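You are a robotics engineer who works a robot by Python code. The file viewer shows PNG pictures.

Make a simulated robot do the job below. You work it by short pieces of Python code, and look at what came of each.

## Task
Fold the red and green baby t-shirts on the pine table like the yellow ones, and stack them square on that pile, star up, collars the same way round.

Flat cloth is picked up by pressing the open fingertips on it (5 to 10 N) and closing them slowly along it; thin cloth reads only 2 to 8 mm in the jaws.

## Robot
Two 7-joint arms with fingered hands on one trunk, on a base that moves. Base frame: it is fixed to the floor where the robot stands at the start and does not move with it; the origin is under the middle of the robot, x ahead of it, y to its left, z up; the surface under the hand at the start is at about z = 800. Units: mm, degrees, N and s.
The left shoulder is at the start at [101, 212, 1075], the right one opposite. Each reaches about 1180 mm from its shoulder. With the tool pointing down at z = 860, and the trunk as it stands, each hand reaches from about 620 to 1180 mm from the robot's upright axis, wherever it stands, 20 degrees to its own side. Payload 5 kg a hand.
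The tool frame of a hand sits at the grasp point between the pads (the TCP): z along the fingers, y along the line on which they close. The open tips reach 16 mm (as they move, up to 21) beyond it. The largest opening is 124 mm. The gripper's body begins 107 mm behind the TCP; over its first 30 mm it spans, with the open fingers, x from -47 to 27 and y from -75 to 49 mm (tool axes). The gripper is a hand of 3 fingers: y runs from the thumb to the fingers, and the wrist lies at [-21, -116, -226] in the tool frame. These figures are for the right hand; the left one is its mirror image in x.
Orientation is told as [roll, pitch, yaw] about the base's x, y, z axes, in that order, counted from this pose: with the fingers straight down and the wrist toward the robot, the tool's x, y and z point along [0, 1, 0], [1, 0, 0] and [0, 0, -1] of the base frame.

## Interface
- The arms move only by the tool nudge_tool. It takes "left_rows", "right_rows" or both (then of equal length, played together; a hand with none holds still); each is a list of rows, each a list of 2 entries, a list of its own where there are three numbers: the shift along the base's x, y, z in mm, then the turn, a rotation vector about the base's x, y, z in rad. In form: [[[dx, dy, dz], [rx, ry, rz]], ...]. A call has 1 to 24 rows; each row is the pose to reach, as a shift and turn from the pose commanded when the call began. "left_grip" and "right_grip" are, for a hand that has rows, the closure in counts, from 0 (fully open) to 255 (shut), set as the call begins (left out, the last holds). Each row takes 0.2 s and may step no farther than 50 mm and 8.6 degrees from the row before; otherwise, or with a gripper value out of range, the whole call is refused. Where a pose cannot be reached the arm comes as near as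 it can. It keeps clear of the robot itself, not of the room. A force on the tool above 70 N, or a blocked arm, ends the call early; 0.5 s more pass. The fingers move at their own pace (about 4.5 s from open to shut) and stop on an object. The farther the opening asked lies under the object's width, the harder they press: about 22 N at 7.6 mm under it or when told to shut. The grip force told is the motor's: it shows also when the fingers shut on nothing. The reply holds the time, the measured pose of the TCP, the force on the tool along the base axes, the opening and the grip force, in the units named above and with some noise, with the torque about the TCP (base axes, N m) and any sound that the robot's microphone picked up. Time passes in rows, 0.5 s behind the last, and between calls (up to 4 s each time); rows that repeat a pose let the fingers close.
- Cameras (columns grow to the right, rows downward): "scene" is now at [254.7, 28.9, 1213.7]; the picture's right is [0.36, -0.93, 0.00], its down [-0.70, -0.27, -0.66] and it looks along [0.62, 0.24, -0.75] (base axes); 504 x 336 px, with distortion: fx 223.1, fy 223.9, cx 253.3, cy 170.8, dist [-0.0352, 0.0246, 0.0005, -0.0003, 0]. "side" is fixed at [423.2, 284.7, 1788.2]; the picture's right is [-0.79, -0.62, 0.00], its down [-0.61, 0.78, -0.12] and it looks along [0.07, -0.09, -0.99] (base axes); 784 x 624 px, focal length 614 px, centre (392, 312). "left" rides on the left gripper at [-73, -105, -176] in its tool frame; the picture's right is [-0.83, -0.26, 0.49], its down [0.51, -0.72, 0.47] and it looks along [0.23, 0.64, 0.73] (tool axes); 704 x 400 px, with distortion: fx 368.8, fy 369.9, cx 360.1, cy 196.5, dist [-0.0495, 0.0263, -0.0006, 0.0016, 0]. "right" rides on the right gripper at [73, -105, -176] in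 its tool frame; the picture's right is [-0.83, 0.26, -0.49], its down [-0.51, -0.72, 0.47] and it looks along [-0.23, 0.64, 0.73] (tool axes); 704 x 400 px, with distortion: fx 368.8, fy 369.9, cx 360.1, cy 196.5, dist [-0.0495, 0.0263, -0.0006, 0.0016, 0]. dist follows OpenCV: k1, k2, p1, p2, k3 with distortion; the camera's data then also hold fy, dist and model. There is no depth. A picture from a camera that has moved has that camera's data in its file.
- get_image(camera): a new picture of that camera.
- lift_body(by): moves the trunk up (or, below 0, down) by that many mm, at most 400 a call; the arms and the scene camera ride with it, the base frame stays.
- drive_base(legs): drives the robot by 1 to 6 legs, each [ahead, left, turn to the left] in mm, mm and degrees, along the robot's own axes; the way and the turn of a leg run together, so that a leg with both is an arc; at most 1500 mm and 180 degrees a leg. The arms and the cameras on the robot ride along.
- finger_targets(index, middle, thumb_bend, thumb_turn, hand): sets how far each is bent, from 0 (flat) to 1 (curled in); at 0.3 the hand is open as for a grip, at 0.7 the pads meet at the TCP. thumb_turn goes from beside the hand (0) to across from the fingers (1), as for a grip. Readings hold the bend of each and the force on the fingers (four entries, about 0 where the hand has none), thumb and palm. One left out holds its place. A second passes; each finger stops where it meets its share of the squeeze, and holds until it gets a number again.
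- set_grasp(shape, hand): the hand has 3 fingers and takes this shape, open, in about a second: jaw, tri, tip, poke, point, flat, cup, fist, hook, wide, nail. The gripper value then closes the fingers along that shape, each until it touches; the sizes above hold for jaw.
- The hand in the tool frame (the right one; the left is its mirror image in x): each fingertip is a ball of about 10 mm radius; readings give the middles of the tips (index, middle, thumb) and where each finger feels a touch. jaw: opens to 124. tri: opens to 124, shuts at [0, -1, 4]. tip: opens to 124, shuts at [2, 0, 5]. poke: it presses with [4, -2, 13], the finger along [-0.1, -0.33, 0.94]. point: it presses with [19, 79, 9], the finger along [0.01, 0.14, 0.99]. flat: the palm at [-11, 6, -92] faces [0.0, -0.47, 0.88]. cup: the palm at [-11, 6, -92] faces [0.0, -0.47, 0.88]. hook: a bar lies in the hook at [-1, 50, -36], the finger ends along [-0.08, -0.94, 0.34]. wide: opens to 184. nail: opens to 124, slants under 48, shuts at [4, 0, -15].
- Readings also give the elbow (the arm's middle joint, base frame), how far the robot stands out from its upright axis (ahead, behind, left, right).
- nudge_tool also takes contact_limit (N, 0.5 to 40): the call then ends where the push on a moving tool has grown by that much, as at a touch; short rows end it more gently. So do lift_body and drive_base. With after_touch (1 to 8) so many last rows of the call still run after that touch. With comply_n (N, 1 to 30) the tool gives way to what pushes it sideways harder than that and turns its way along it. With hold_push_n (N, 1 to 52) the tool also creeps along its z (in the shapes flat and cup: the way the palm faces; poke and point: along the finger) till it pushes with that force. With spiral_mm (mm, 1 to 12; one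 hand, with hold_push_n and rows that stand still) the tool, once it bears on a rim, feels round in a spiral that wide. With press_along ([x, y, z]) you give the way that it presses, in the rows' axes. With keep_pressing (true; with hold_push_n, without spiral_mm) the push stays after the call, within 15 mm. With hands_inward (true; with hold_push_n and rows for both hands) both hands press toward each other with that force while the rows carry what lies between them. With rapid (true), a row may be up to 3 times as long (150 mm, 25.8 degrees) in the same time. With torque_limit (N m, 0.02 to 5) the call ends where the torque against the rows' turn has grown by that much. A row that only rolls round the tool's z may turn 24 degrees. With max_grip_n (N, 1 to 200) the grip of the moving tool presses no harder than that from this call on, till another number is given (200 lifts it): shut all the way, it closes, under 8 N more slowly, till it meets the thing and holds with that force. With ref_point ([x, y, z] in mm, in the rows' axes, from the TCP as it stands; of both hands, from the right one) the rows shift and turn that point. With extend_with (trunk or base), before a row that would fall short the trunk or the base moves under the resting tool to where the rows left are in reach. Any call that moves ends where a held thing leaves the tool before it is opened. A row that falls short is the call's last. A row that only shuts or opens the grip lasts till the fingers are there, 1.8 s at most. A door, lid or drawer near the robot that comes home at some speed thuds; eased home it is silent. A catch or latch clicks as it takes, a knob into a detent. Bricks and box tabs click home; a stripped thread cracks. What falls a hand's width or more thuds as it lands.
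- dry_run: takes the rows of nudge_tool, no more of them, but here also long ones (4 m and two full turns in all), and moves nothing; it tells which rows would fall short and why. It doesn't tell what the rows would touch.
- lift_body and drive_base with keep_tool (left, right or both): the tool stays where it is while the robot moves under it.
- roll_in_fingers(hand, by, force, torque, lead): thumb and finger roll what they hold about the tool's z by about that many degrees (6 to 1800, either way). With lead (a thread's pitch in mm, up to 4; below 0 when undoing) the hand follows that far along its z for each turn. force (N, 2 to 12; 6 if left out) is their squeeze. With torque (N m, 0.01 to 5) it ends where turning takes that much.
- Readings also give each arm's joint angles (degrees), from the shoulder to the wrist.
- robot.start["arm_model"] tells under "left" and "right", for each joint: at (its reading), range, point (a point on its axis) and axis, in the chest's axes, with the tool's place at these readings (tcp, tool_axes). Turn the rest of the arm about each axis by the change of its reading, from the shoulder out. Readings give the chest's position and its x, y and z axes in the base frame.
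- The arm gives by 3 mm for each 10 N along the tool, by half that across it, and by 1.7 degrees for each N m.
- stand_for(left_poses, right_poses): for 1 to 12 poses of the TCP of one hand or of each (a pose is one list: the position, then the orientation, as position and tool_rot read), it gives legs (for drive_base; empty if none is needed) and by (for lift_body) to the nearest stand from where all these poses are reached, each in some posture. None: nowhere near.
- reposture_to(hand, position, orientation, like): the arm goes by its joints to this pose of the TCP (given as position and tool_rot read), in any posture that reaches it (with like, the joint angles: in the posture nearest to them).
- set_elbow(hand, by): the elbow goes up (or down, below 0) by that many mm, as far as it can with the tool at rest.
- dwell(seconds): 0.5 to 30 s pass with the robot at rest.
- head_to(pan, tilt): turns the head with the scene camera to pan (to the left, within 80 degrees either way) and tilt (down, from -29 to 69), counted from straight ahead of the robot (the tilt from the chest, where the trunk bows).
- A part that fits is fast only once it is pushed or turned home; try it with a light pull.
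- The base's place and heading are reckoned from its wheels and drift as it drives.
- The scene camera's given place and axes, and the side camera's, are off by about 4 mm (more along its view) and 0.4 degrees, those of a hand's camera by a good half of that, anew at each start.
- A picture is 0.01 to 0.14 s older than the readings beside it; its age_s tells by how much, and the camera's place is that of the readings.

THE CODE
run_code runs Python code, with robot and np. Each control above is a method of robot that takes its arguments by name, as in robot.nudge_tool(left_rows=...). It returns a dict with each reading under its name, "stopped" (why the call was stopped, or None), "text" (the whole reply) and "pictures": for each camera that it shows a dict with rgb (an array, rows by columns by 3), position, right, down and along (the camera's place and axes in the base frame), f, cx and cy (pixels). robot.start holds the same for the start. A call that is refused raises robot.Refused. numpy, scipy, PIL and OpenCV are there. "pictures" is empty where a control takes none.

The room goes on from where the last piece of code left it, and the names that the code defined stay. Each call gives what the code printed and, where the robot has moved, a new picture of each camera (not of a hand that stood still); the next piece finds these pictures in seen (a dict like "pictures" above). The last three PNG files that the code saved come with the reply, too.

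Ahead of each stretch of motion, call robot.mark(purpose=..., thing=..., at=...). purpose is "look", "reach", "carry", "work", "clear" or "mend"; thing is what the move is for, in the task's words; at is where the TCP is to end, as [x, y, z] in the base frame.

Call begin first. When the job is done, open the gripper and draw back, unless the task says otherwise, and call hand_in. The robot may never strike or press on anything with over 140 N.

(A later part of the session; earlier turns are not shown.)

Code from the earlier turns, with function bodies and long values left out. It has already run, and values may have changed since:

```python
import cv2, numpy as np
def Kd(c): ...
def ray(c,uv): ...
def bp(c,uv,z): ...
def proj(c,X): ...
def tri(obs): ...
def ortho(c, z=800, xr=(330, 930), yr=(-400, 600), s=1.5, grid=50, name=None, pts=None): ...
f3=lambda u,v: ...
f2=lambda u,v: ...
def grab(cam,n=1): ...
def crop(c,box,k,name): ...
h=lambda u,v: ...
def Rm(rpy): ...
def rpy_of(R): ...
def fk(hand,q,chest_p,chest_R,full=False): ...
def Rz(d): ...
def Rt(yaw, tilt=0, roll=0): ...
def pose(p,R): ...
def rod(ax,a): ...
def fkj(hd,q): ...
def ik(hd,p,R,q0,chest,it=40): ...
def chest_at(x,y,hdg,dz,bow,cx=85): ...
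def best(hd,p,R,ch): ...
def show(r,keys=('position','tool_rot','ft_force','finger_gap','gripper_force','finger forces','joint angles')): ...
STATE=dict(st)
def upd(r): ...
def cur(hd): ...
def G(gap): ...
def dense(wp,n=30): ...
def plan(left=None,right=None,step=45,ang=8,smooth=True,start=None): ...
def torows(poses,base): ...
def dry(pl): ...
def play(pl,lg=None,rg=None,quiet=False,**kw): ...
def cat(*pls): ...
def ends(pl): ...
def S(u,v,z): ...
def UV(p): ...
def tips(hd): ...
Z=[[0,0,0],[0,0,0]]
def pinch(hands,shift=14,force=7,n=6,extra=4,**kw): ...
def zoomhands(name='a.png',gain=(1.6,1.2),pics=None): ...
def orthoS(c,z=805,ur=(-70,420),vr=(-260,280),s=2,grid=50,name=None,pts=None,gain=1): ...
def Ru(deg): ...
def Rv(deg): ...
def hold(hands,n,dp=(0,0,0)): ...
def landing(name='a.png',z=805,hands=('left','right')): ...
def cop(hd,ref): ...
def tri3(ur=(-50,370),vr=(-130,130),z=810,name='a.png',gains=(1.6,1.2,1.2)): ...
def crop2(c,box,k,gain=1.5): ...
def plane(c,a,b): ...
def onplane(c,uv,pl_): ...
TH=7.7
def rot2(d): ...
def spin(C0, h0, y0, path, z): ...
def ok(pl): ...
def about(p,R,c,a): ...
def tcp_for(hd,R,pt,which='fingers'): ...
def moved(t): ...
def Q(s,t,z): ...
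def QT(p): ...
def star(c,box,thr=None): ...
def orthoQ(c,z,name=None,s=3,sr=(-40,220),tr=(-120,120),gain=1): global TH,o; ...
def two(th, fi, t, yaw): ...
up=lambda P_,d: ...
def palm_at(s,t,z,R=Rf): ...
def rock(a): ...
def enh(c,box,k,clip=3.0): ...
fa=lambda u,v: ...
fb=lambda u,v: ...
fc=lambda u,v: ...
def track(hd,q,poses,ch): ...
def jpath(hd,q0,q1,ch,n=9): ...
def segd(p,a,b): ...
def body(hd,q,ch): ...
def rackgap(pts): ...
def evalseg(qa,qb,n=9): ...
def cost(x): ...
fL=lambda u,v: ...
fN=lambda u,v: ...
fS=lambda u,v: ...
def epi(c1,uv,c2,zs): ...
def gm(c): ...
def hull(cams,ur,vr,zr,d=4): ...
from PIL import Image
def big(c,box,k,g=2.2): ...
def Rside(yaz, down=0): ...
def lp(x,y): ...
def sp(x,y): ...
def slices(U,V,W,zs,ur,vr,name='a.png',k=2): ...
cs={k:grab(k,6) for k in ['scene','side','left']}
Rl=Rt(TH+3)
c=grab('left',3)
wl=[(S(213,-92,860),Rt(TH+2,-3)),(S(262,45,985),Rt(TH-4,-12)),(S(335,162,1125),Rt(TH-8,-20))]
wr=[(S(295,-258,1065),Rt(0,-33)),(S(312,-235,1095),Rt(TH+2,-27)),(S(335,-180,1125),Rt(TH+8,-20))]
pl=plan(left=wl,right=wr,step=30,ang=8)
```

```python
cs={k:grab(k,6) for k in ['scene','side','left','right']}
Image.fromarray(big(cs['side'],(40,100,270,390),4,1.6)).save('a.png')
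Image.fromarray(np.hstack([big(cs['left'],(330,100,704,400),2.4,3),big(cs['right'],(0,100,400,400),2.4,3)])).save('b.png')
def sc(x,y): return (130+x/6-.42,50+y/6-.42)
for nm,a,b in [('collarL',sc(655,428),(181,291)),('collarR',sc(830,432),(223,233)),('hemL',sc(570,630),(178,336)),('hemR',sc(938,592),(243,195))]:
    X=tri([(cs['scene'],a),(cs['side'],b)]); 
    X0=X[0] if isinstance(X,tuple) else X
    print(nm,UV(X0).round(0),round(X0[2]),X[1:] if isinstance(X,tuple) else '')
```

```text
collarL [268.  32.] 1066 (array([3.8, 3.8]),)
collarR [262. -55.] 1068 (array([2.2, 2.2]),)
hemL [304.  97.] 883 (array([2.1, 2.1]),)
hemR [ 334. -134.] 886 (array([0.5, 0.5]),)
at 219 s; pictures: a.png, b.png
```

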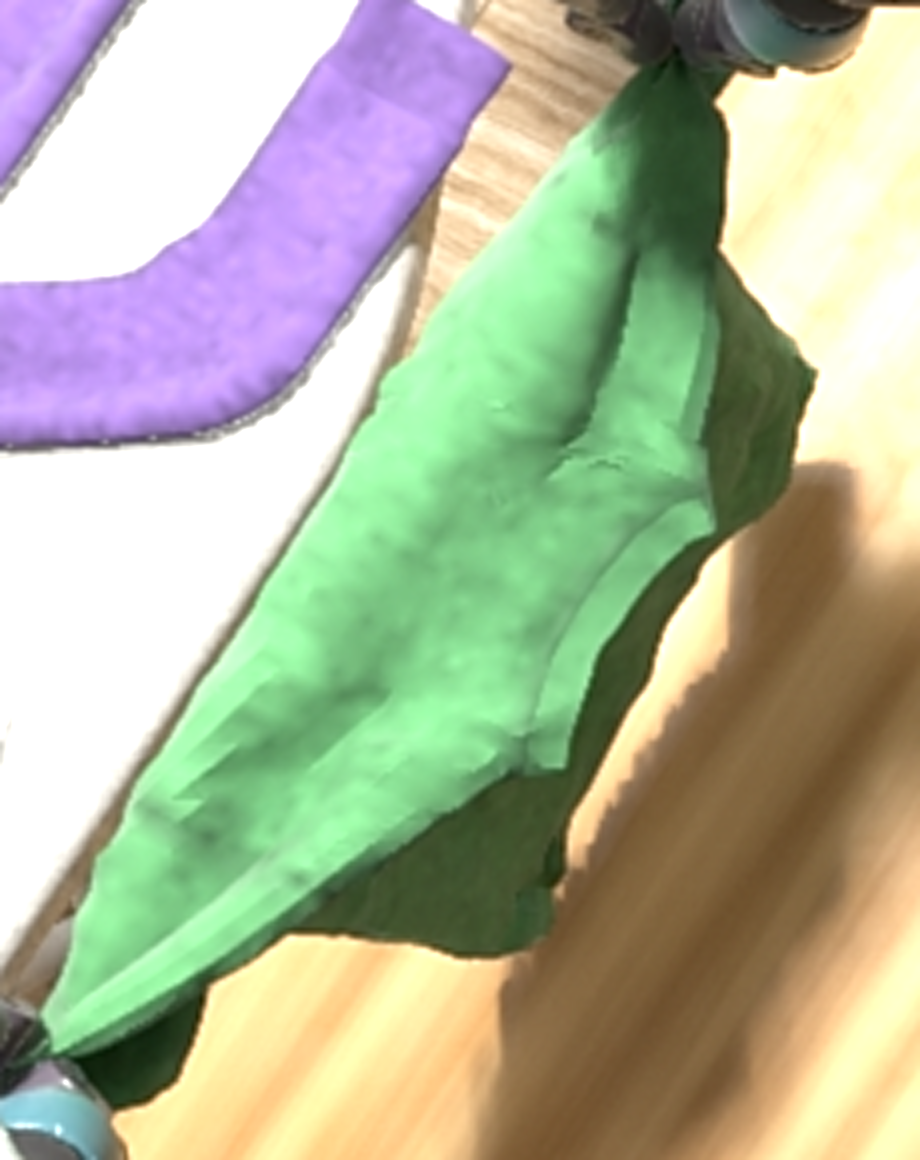

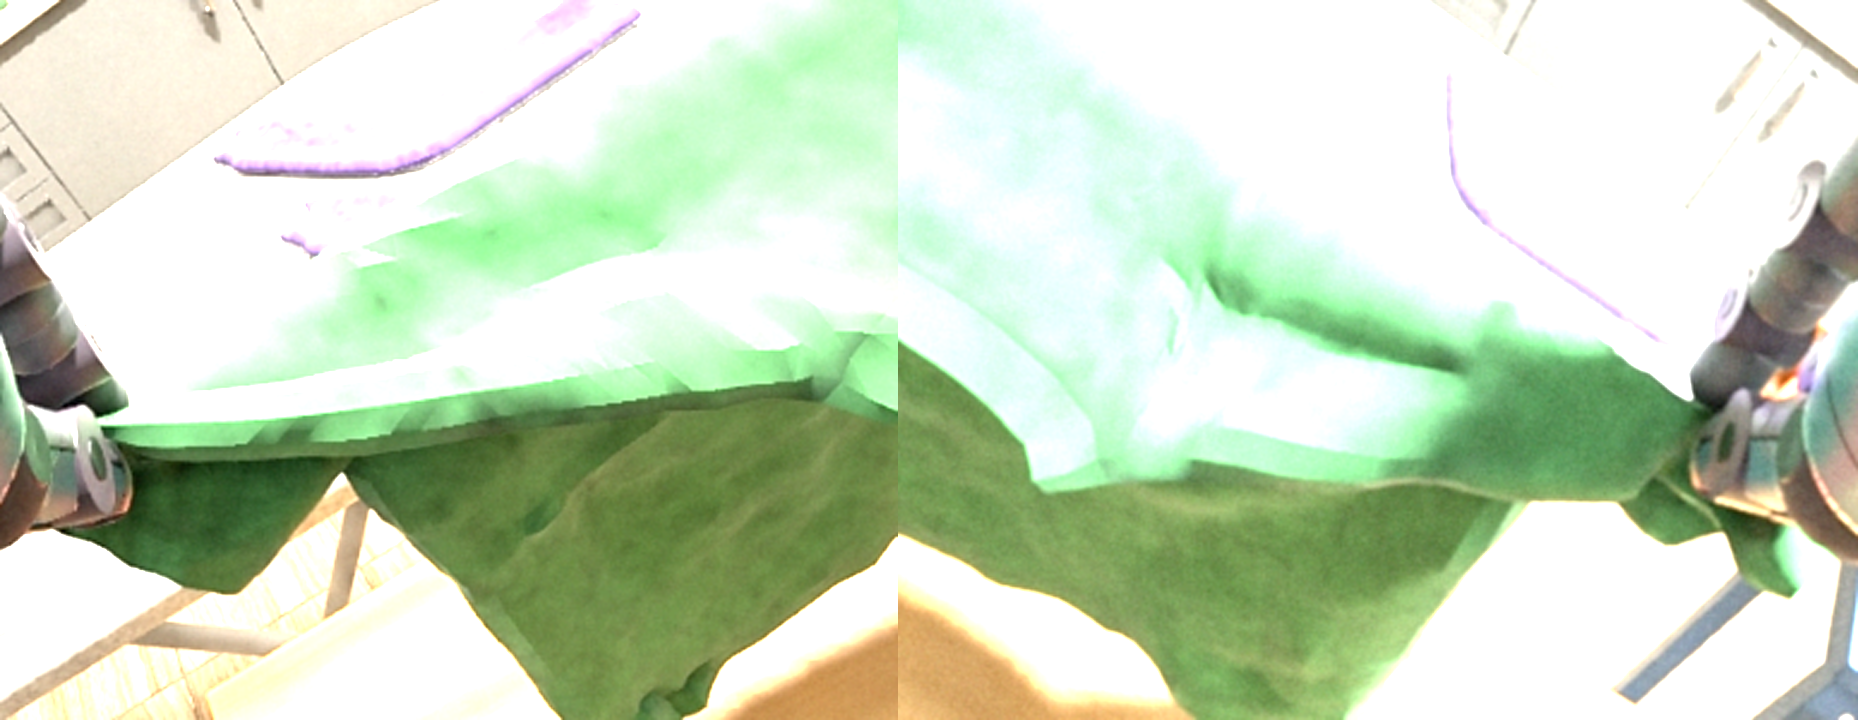

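```python
path=[(400,1100,-20,172),(435,1065,-20,173),(405,1036,-18,174),(340,1005,-16,175),(225,955,-13,176),(105,905,-10,176)]
wl=[(S(u,-9+h,z),Rt(TH-8,t)) for u,z,t,h in path]
wr=[(S(u,-9-h,z),Rt(TH+8,t)) for u,z,t,h in path]
pl=plan(left=wl,right=wr,step=24,ang=8)
print(len(pl['left']))
if ok(pl):
    robot.mark(purpose='work',thing='green t-shirt',at=wl[-1][0].round().tolist())
    r=play(pl)
    cs={k:grab(k,4) for k in ['scene','side','left','right']}
    Image.fromarray(big(cs['scene'],(150,110,380,270),6,1.5)).save('a.png')
    orthoS(cs['side'],808,ur=(-50,470),vr=(-260,260),s=2,name='b.png',gain=1.4)
```

```text
21
dry: every row is in reach
left fingertips at the last pose, as now bent (base frame): [[511.0, 464.0, 903.0], [511.0, 484.0, 903.0], [495.0, 473.0, 899.0]]
right fingertips at the last pose, as now bent (base frame): [[560.0, 133.0, 902.0], [561.0, 106.0, 901.0], [547.0, 120.0, 900.0]]
t 224.3 stopped None
  left position=[507.1, 469.7, 906.9] tool_rot=[-0.3, -10.0, -0.3] ft_force=[-0.4, -0.3, -0.5] finger_gap=0.0 gripper_force=21.8 finger forces=[0.1, 0.0, 0.0, 0.1, 0.0, 0.0] joint angles=[21.6, 39.8, -24.0, 134.6, 13.7, -75.8, 36.8]
  right position=[554.0, 120.3, 905.0] tool_rot=[0.1, -10.1, 15.4] ft_force=[0.2, 0.6, -0.3] finger_gap=0.0 gripper_force=22.1 finger forces=[0.0, 0.0, 0.1, 0.0, 0.0, 0.1] joint angles=[54.6, 61.7, -66.2, 134.6, 13.6, -67.9, 69.5]
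at 225 s; pictures: scene, right, left, side, a.png, b.png
```

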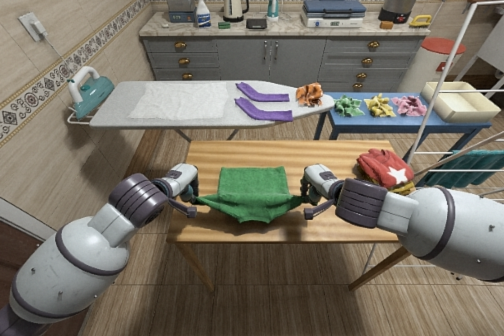

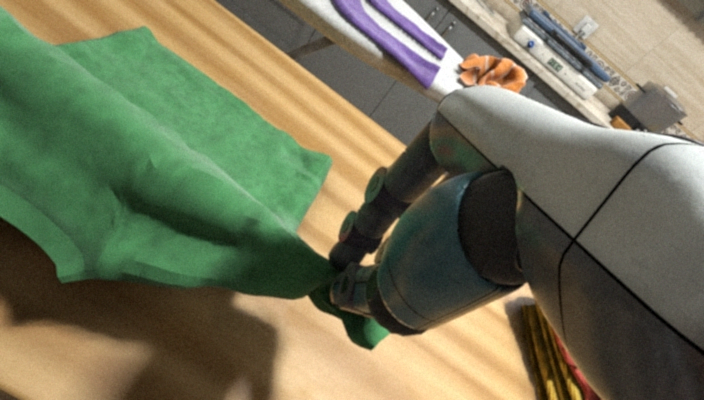

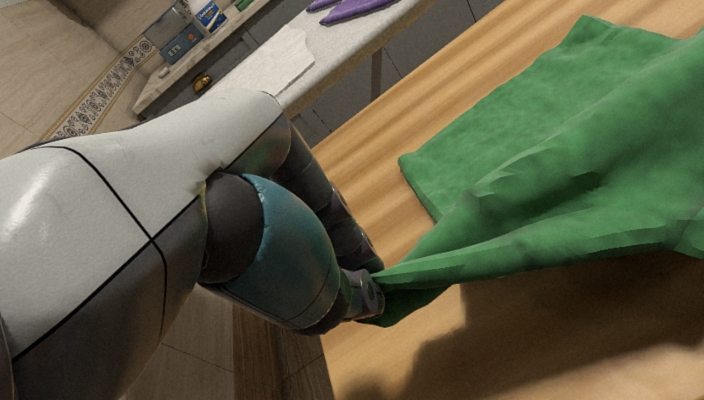

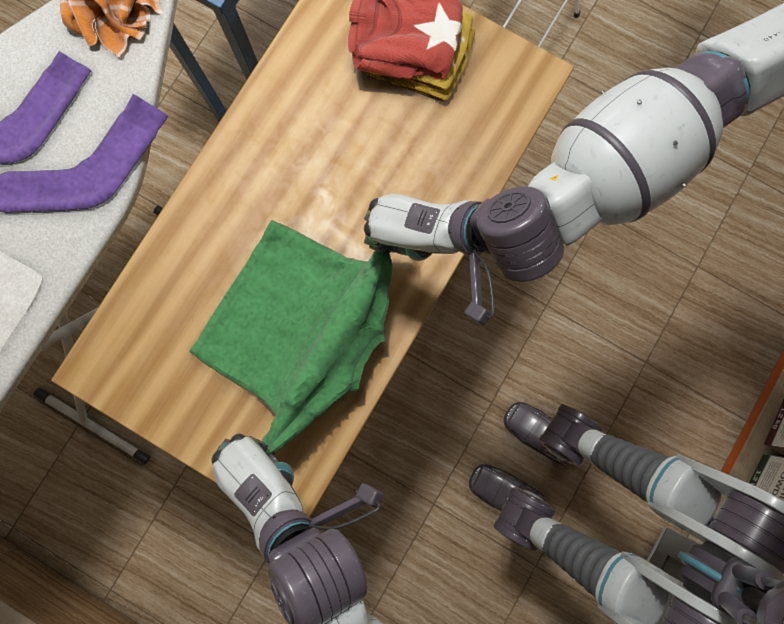

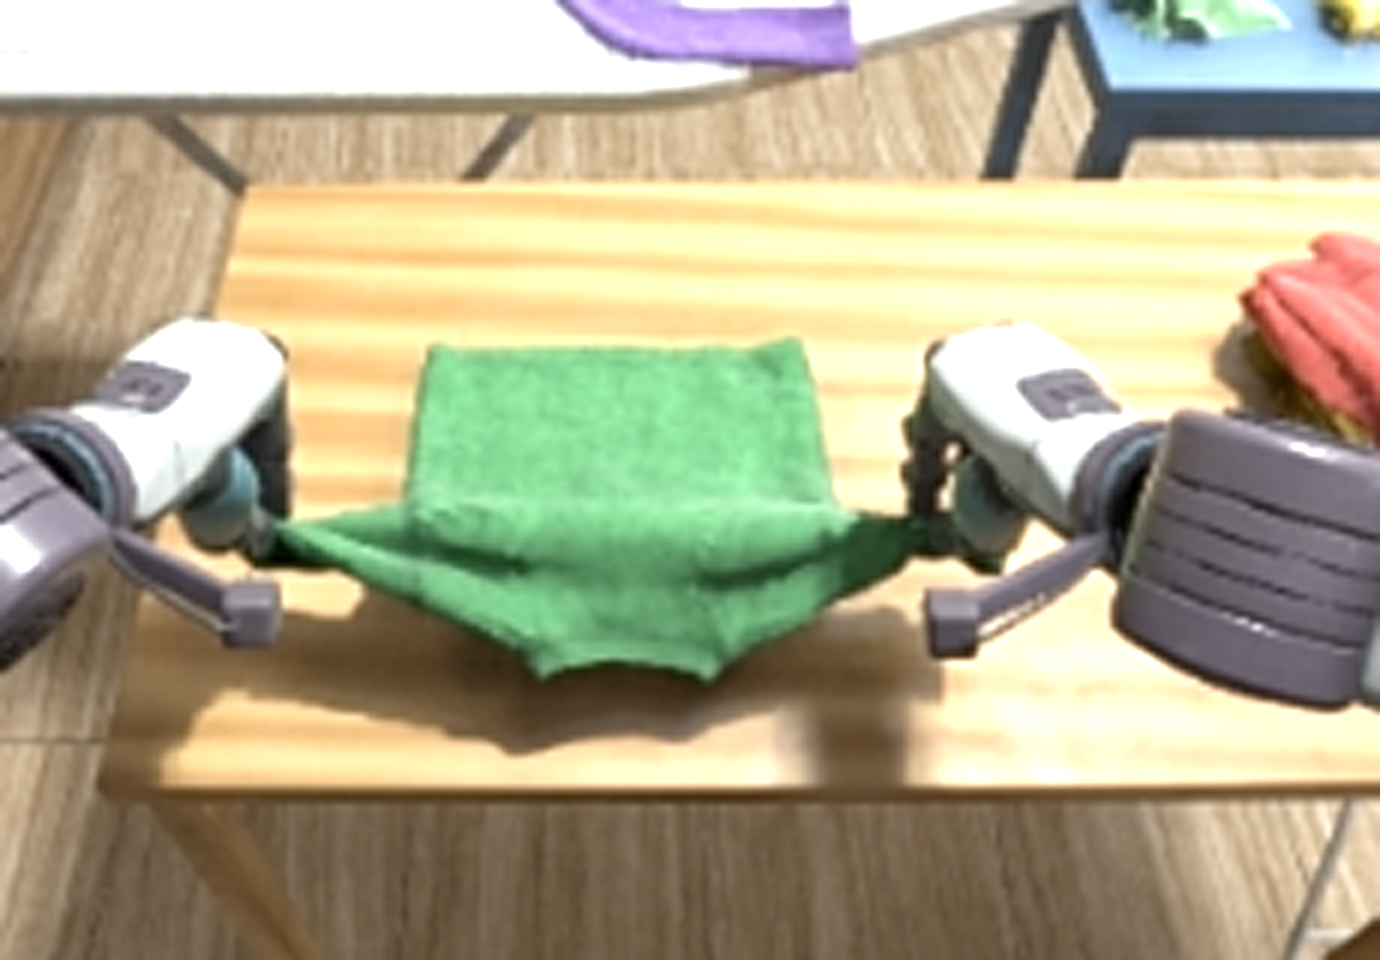

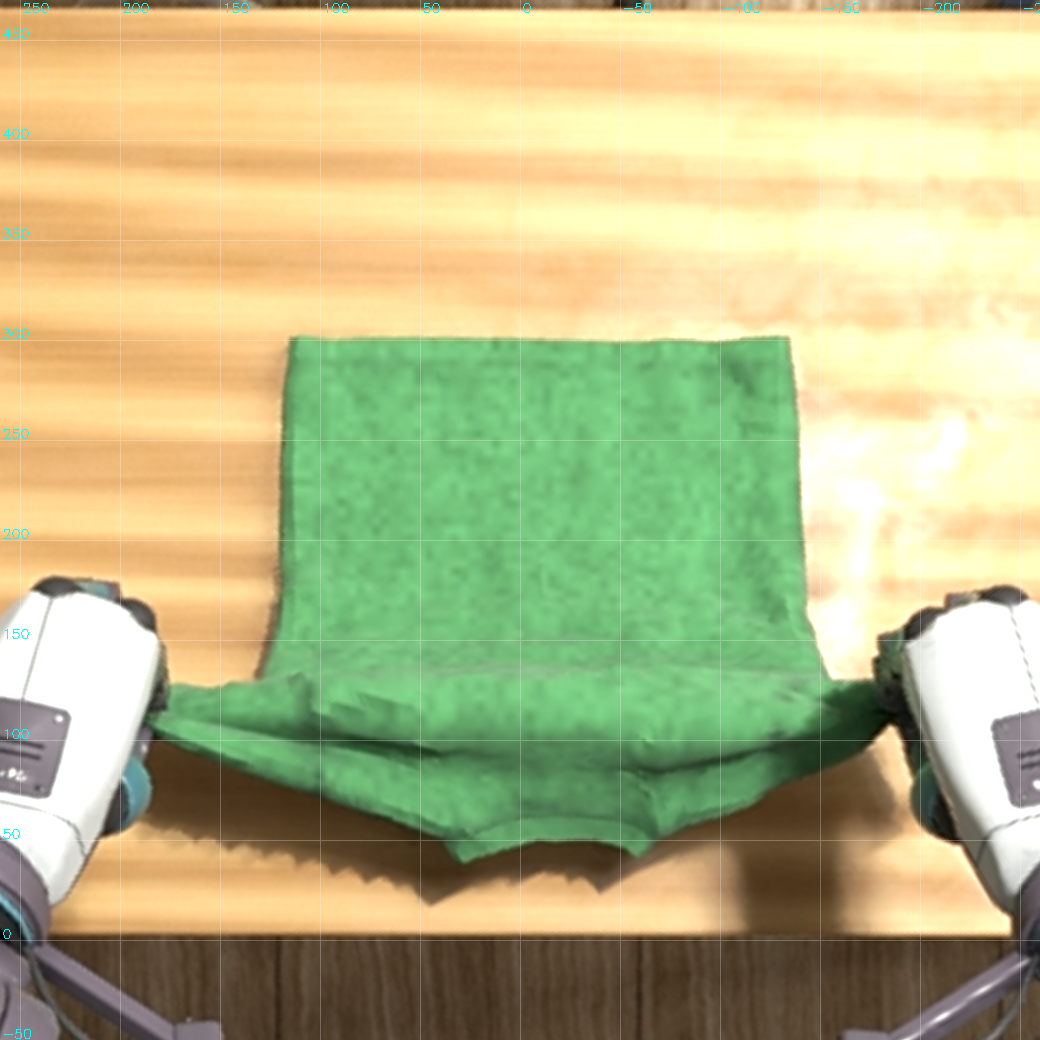

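```python
path=[(105,868,-24,177),(94,850,-33,179),(78,838,-38,180)]
wl=[(S(u,-9+h,z),Rt(TH-8,t)) for u,z,t,h in path]
wr=[(S(u,-9-h,z),Rt(TH+8,t)) for u,z,t,h in path]
pl=plan(left=wl,right=wr,step=12,ang=5)
print(len(pl['left']))
if ok(pl):
    robot.mark(purpose='work',thing='green t-shirt',at=wl[-1][0].round().tolist())
    r=play(pl)
    cs={k:grab(k,4) for k in ['scene','side','left','right']}
    Image.fromarray(big(cs['scene'],(150,110,380,270),6,1.5)).save('a.png')
    orthoS(cs['side'],808,ur=(-70,400),vr=(-260,260),s=2,name='b.png',gain=1.4)
```

```text
7
dry: every row is in reach
left fingertips at the last pose, as now bent (base frame): [[485.0, 465.0, 836.0], [485.0, 485.0, 836.0], [473.0, 473.0, 825.0]]
right fingertips at the last pose, as now bent (base frame): [[535.0, 126.0, 839.0], [537.0, 100.0, 836.0], [524.0, 114.0, 829.0]]
t 227.7 stopped None
  left position=[480.1, 471.0, 836.6] tool_rot=[0.3, -38.2, -0.6] ft_force=[0.2, -1.1, -0.5] finger_gap=0.0 gripper_force=21.9 finger forces=[0.0, 0.0, 0.1, 0.0, 0.0, 0.1] joint angles=[-5.6, 30.3, -15.8, 128.7, -26.3, -30.2, 47.8]
  right position=[528.6, 114.5, 836.7] tool_rot=[-0.1, -37.9, 15.7] ft_force=[0.0, 0.3, -0.6] finger_gap=0.0 gripper_force=22.2 finger forces=[0.0, 0.0, 0.1, 0.0, 0.0, 0.0] joint angles=[32.7, 61.3, -68.6, 128.8, -46.1, -57.8, 97.7]
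at 228 s; pictures: scene, right, left, side, a.png, b.png
```

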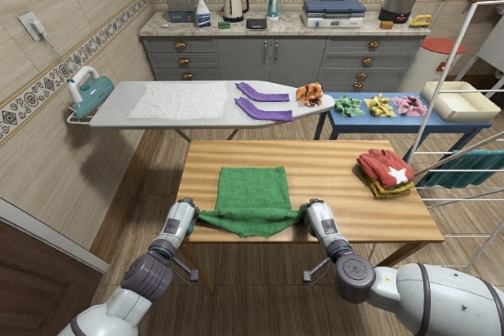

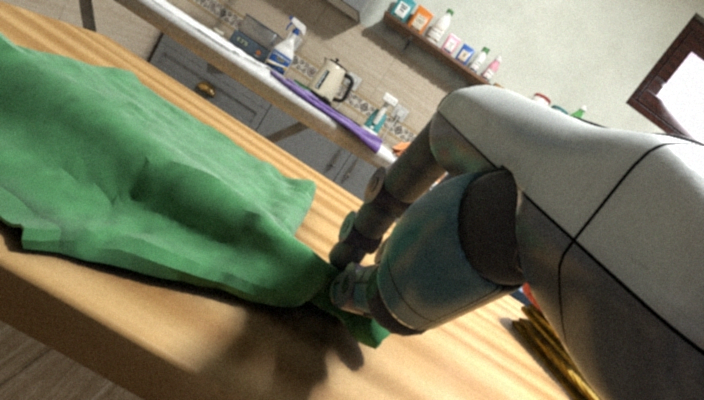

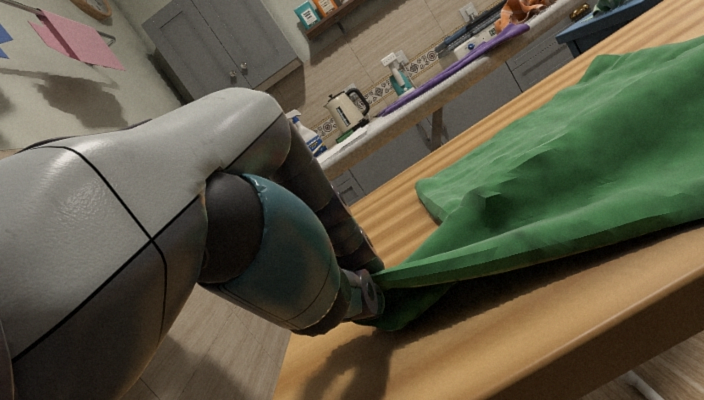

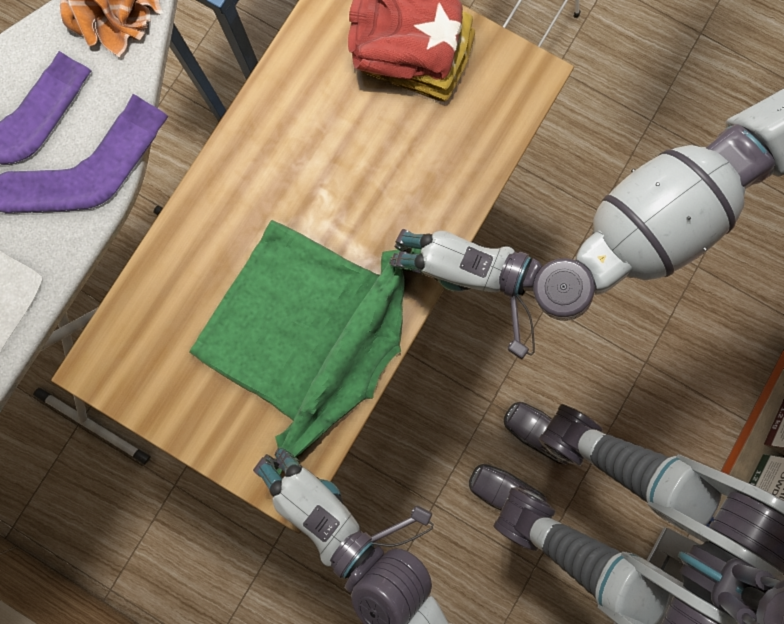

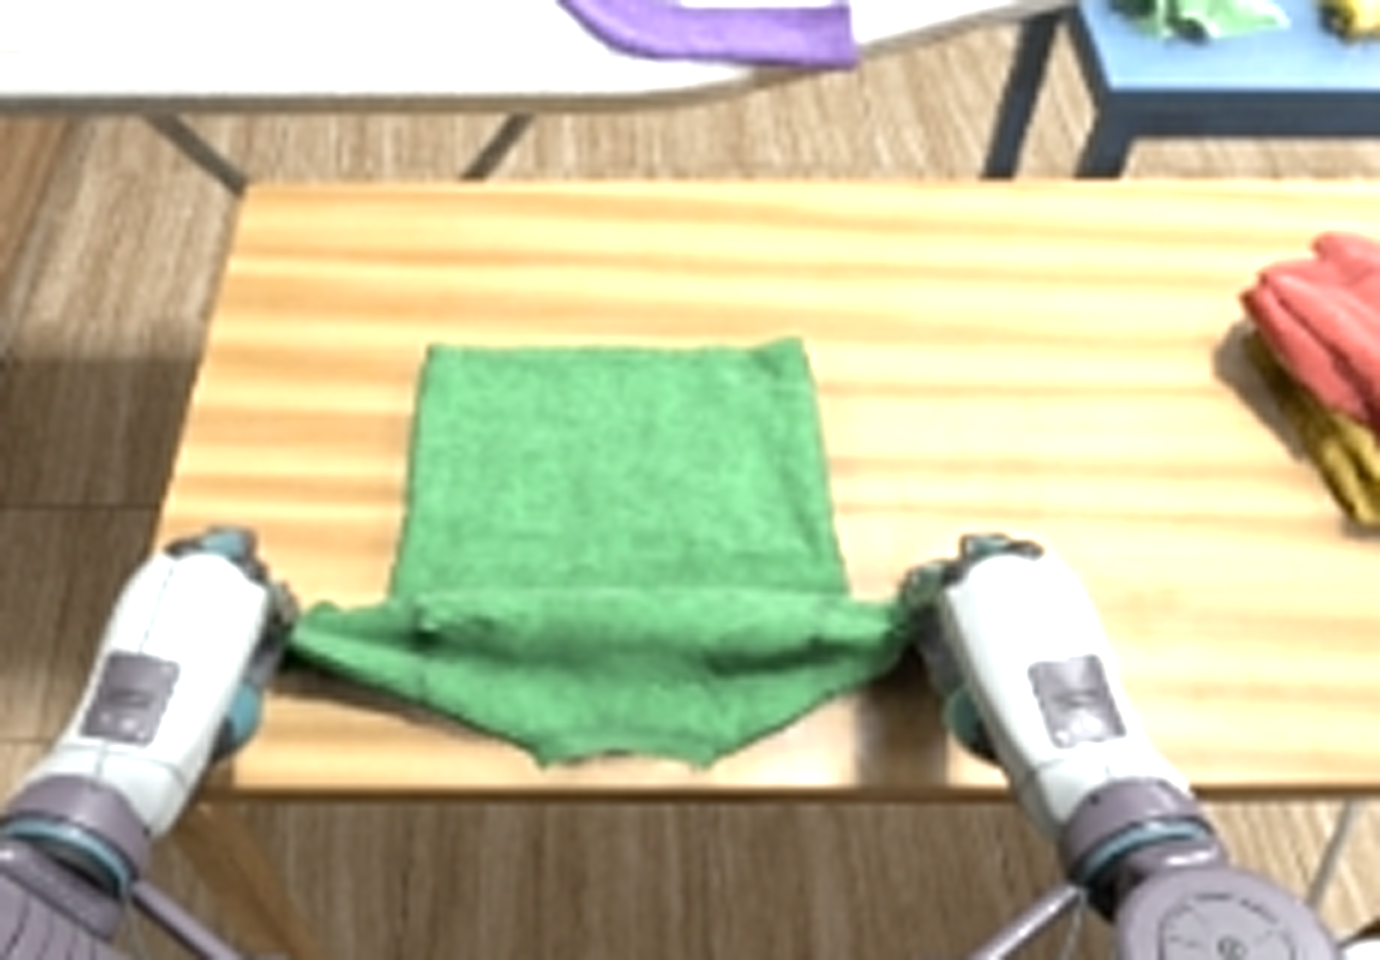

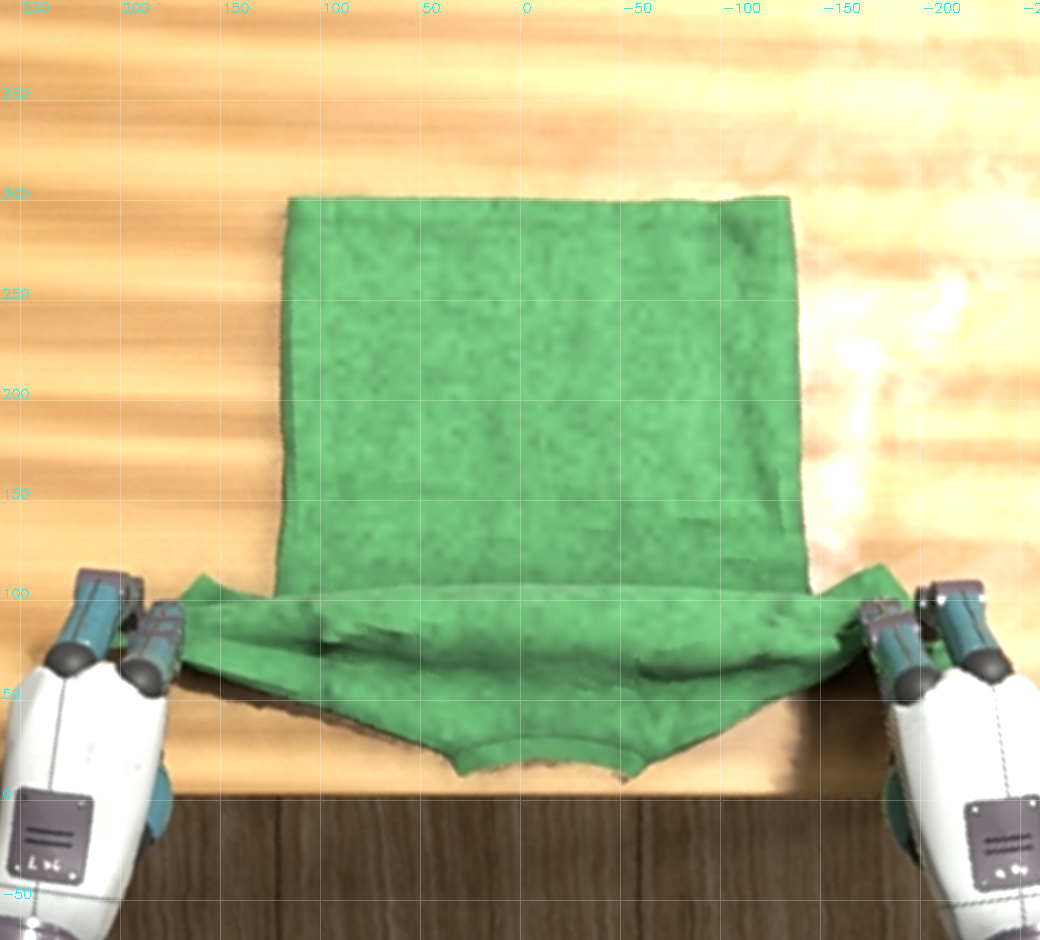

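```python
path=[(50,835,-40,181),(22,833,-42,182)]
wl=[(S(u,-9+h,z),Rt(TH-8,t)) for u,z,t,h in path]
wr=[(S(u,-9-h,z),Rt(TH+8,t)) for u,z,t,h in path]
pl=plan(left=wl,right=wr,step=14,ang=5)
print(len(pl['left']))
if ok(pl):
    robot.mark(purpose='work',thing='green t-shirt',at=wl[-1][0].round().tolist())
    r=play(pl)
    cs={k:grab(k,4) for k in ['scene','side','left','right']}
    Image.fromarray(big(cs['scene'],(150,120,380,280),6,1.5)).save('a.png')
    orthoS(cs['side'],808,ur=(-70,400),vr=(-260,260),s=2,name='b.png',gain=1.4)
```

```text
5
dry: every row is in reach
left fingertips at the last pose, as now bent (base frame): [[429.0, 459.0, 832.0], [430.0, 479.0, 833.0], [418.0, 468.0, 820.0]]
right fingertips at the last pose, as now bent (base frame): [[480.0, 116.0, 836.0], [481.0, 89.0, 831.0], [469.0, 104.0, 825.0]]
t 229.6 stopped None
  left position=[425.2, 464.5, 833.1] tool_rot=[0.0, -41.9, -0.1] ft_force=[0.4, -1.5, -0.4] finger_gap=0.0 gripper_force=22.2 finger forces=[0.0, 0.0, 0.0, 0.0, 0.0, 0.0] joint angles=[-16.6, 23.5, -10.3, 130.6, -34.9, -19.8, 49.2]
  right position=[474.2, 104.4, 834.4] tool_rot=[-0.2, -42.1, 16.0] ft_force=[0.1, 0.6, -0.2] finger_gap=0.0 gripper_force=21.6 finger forces=[0.0, 0.0, 0.0, 0.0, 0.0, 0.0] joint angles=[26.2, 63.0, -70.7, 130.6, -59.5, -61.6, 103.9]
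at 230 s; pictures: scene, right, left, side, a.png, b.png
```

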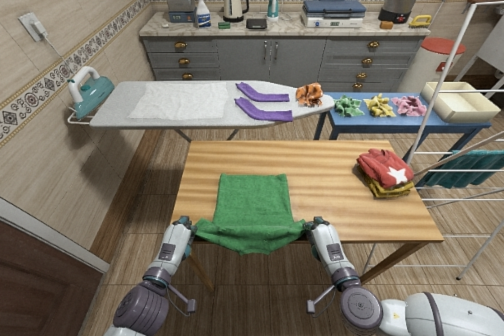

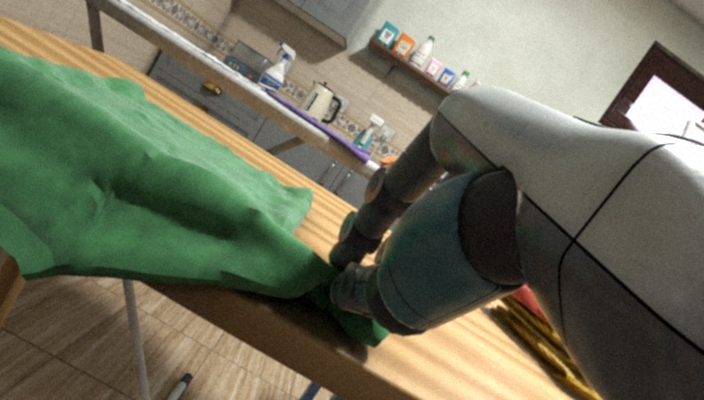

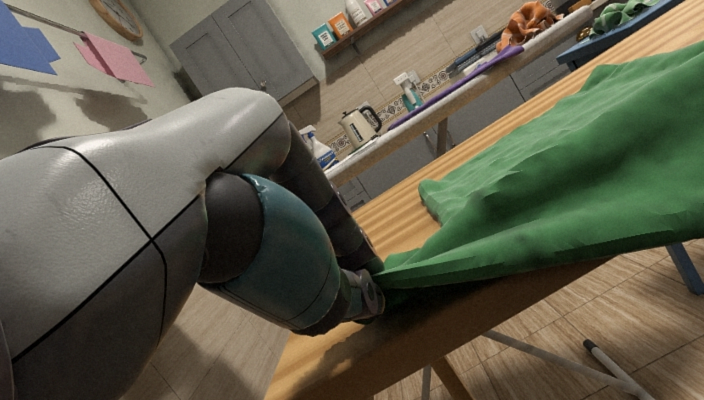

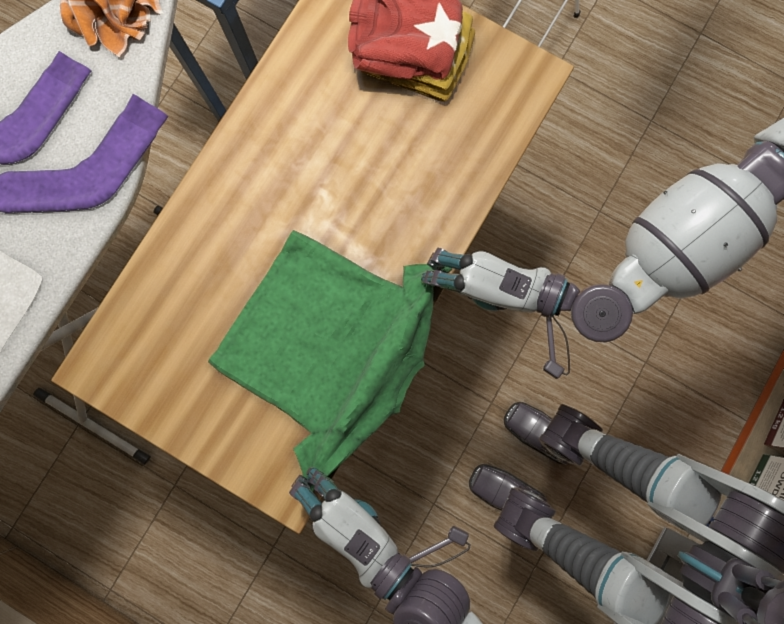

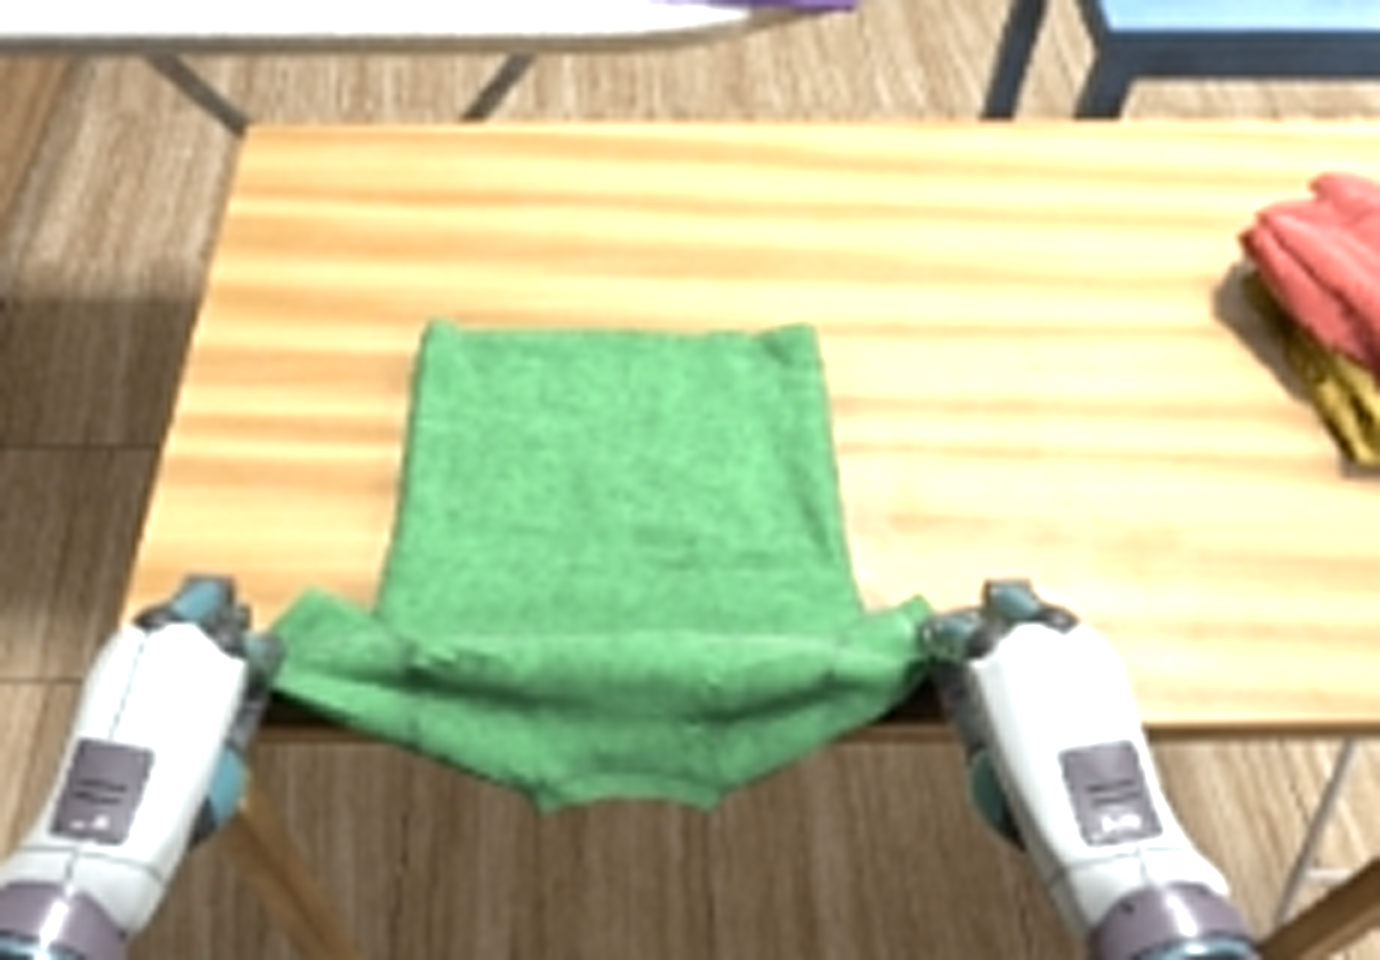

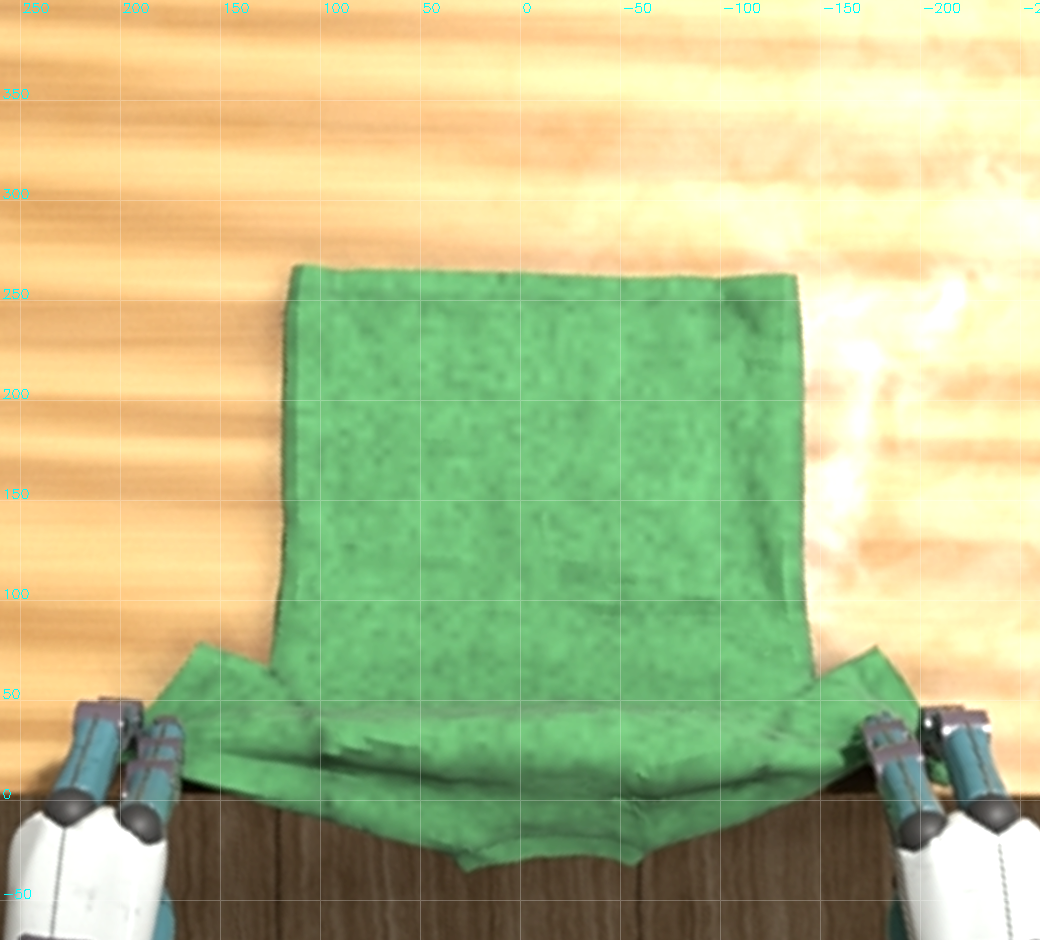

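```python
wl=[(S(20,173,835),Rt(TH-8,-42)),(S(2,176,846),Rt(TH-8,-40)),(S(0,178,880),Rt(TH-10,-32)),(S(70,165,925),Rt(TH-14,-15))]
wr=[(S(20,-191,836),Rt(TH+8,-42)),(S(2,-194,847),Rt(TH+8,-40)),(S(0,-196,880),Rt(TH+10,-32)),(S(70,-183,925),Rt(TH+14,-15))]
p0=hold(['left','right'],5,(0,0,2))
pl=cat(p0,plan(left=wl,right=wr,step=25,ang=7,start=ends(p0)))
if ok(pl):
    robot.mark(purpose='clear',thing='green t-shirt',at=wl[-1][0].round().tolist())
    r=play(pl,lg=G(34),rg=G(34))
    cs={k:grab(k,4) for k in ['scene','side','left','right']}
    Image.fromarray(big(cs['scene'],(150,120,380,280),6,1.5)).save('a.png')
    orthoS(cs['side'],808,ur=(-90,400),vr=(-260,260),s=2,name='b.png',gain=1.4)
```

```text
dry: every row is in reach
left fingertips at the last pose, as now bent (base frame): [[475.0, 458.0, 922.0], [478.0, 478.0, 922.0], [461.0, 469.0, 917.0]]
right fingertips at the last pose, as now bent (base frame): [[524.0, 131.0, 922.0], [526.0, 104.0, 921.0], [511.0, 116.0, 919.0]]
t 234.4 stopped None
  left position=[472.9, 463.1, 925.4] tool_rot=[0.1, -14.9, -6.4] ft_force=[-0.4, -0.1, -0.3] finger_gap=33.8 gripper_force=0.0 finger forces=[0.0, 0.1, 0.0, 0.0, 0.1, 0.0] joint angles=[16.8, 46.9, -23.7, 140.3, 13.6, -67.4, 38.3]
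  right position=[519.5, 118.3, 924.9] tool_rot=[0.1, -15.2, 21.4] ft_force=[0.1, 0.0, -0.3] finger_gap=33.5 gripper_force=0.0 finger forces=[0.1, 0.0, 0.0, 0.0, 0.0, 0.0] joint angles=[49.9, 66.7, -64.6, 140.3, 7.2, -61.8, 69.4]
at 234 s; pictures: scene, right, left, side, a.png, b.png
```

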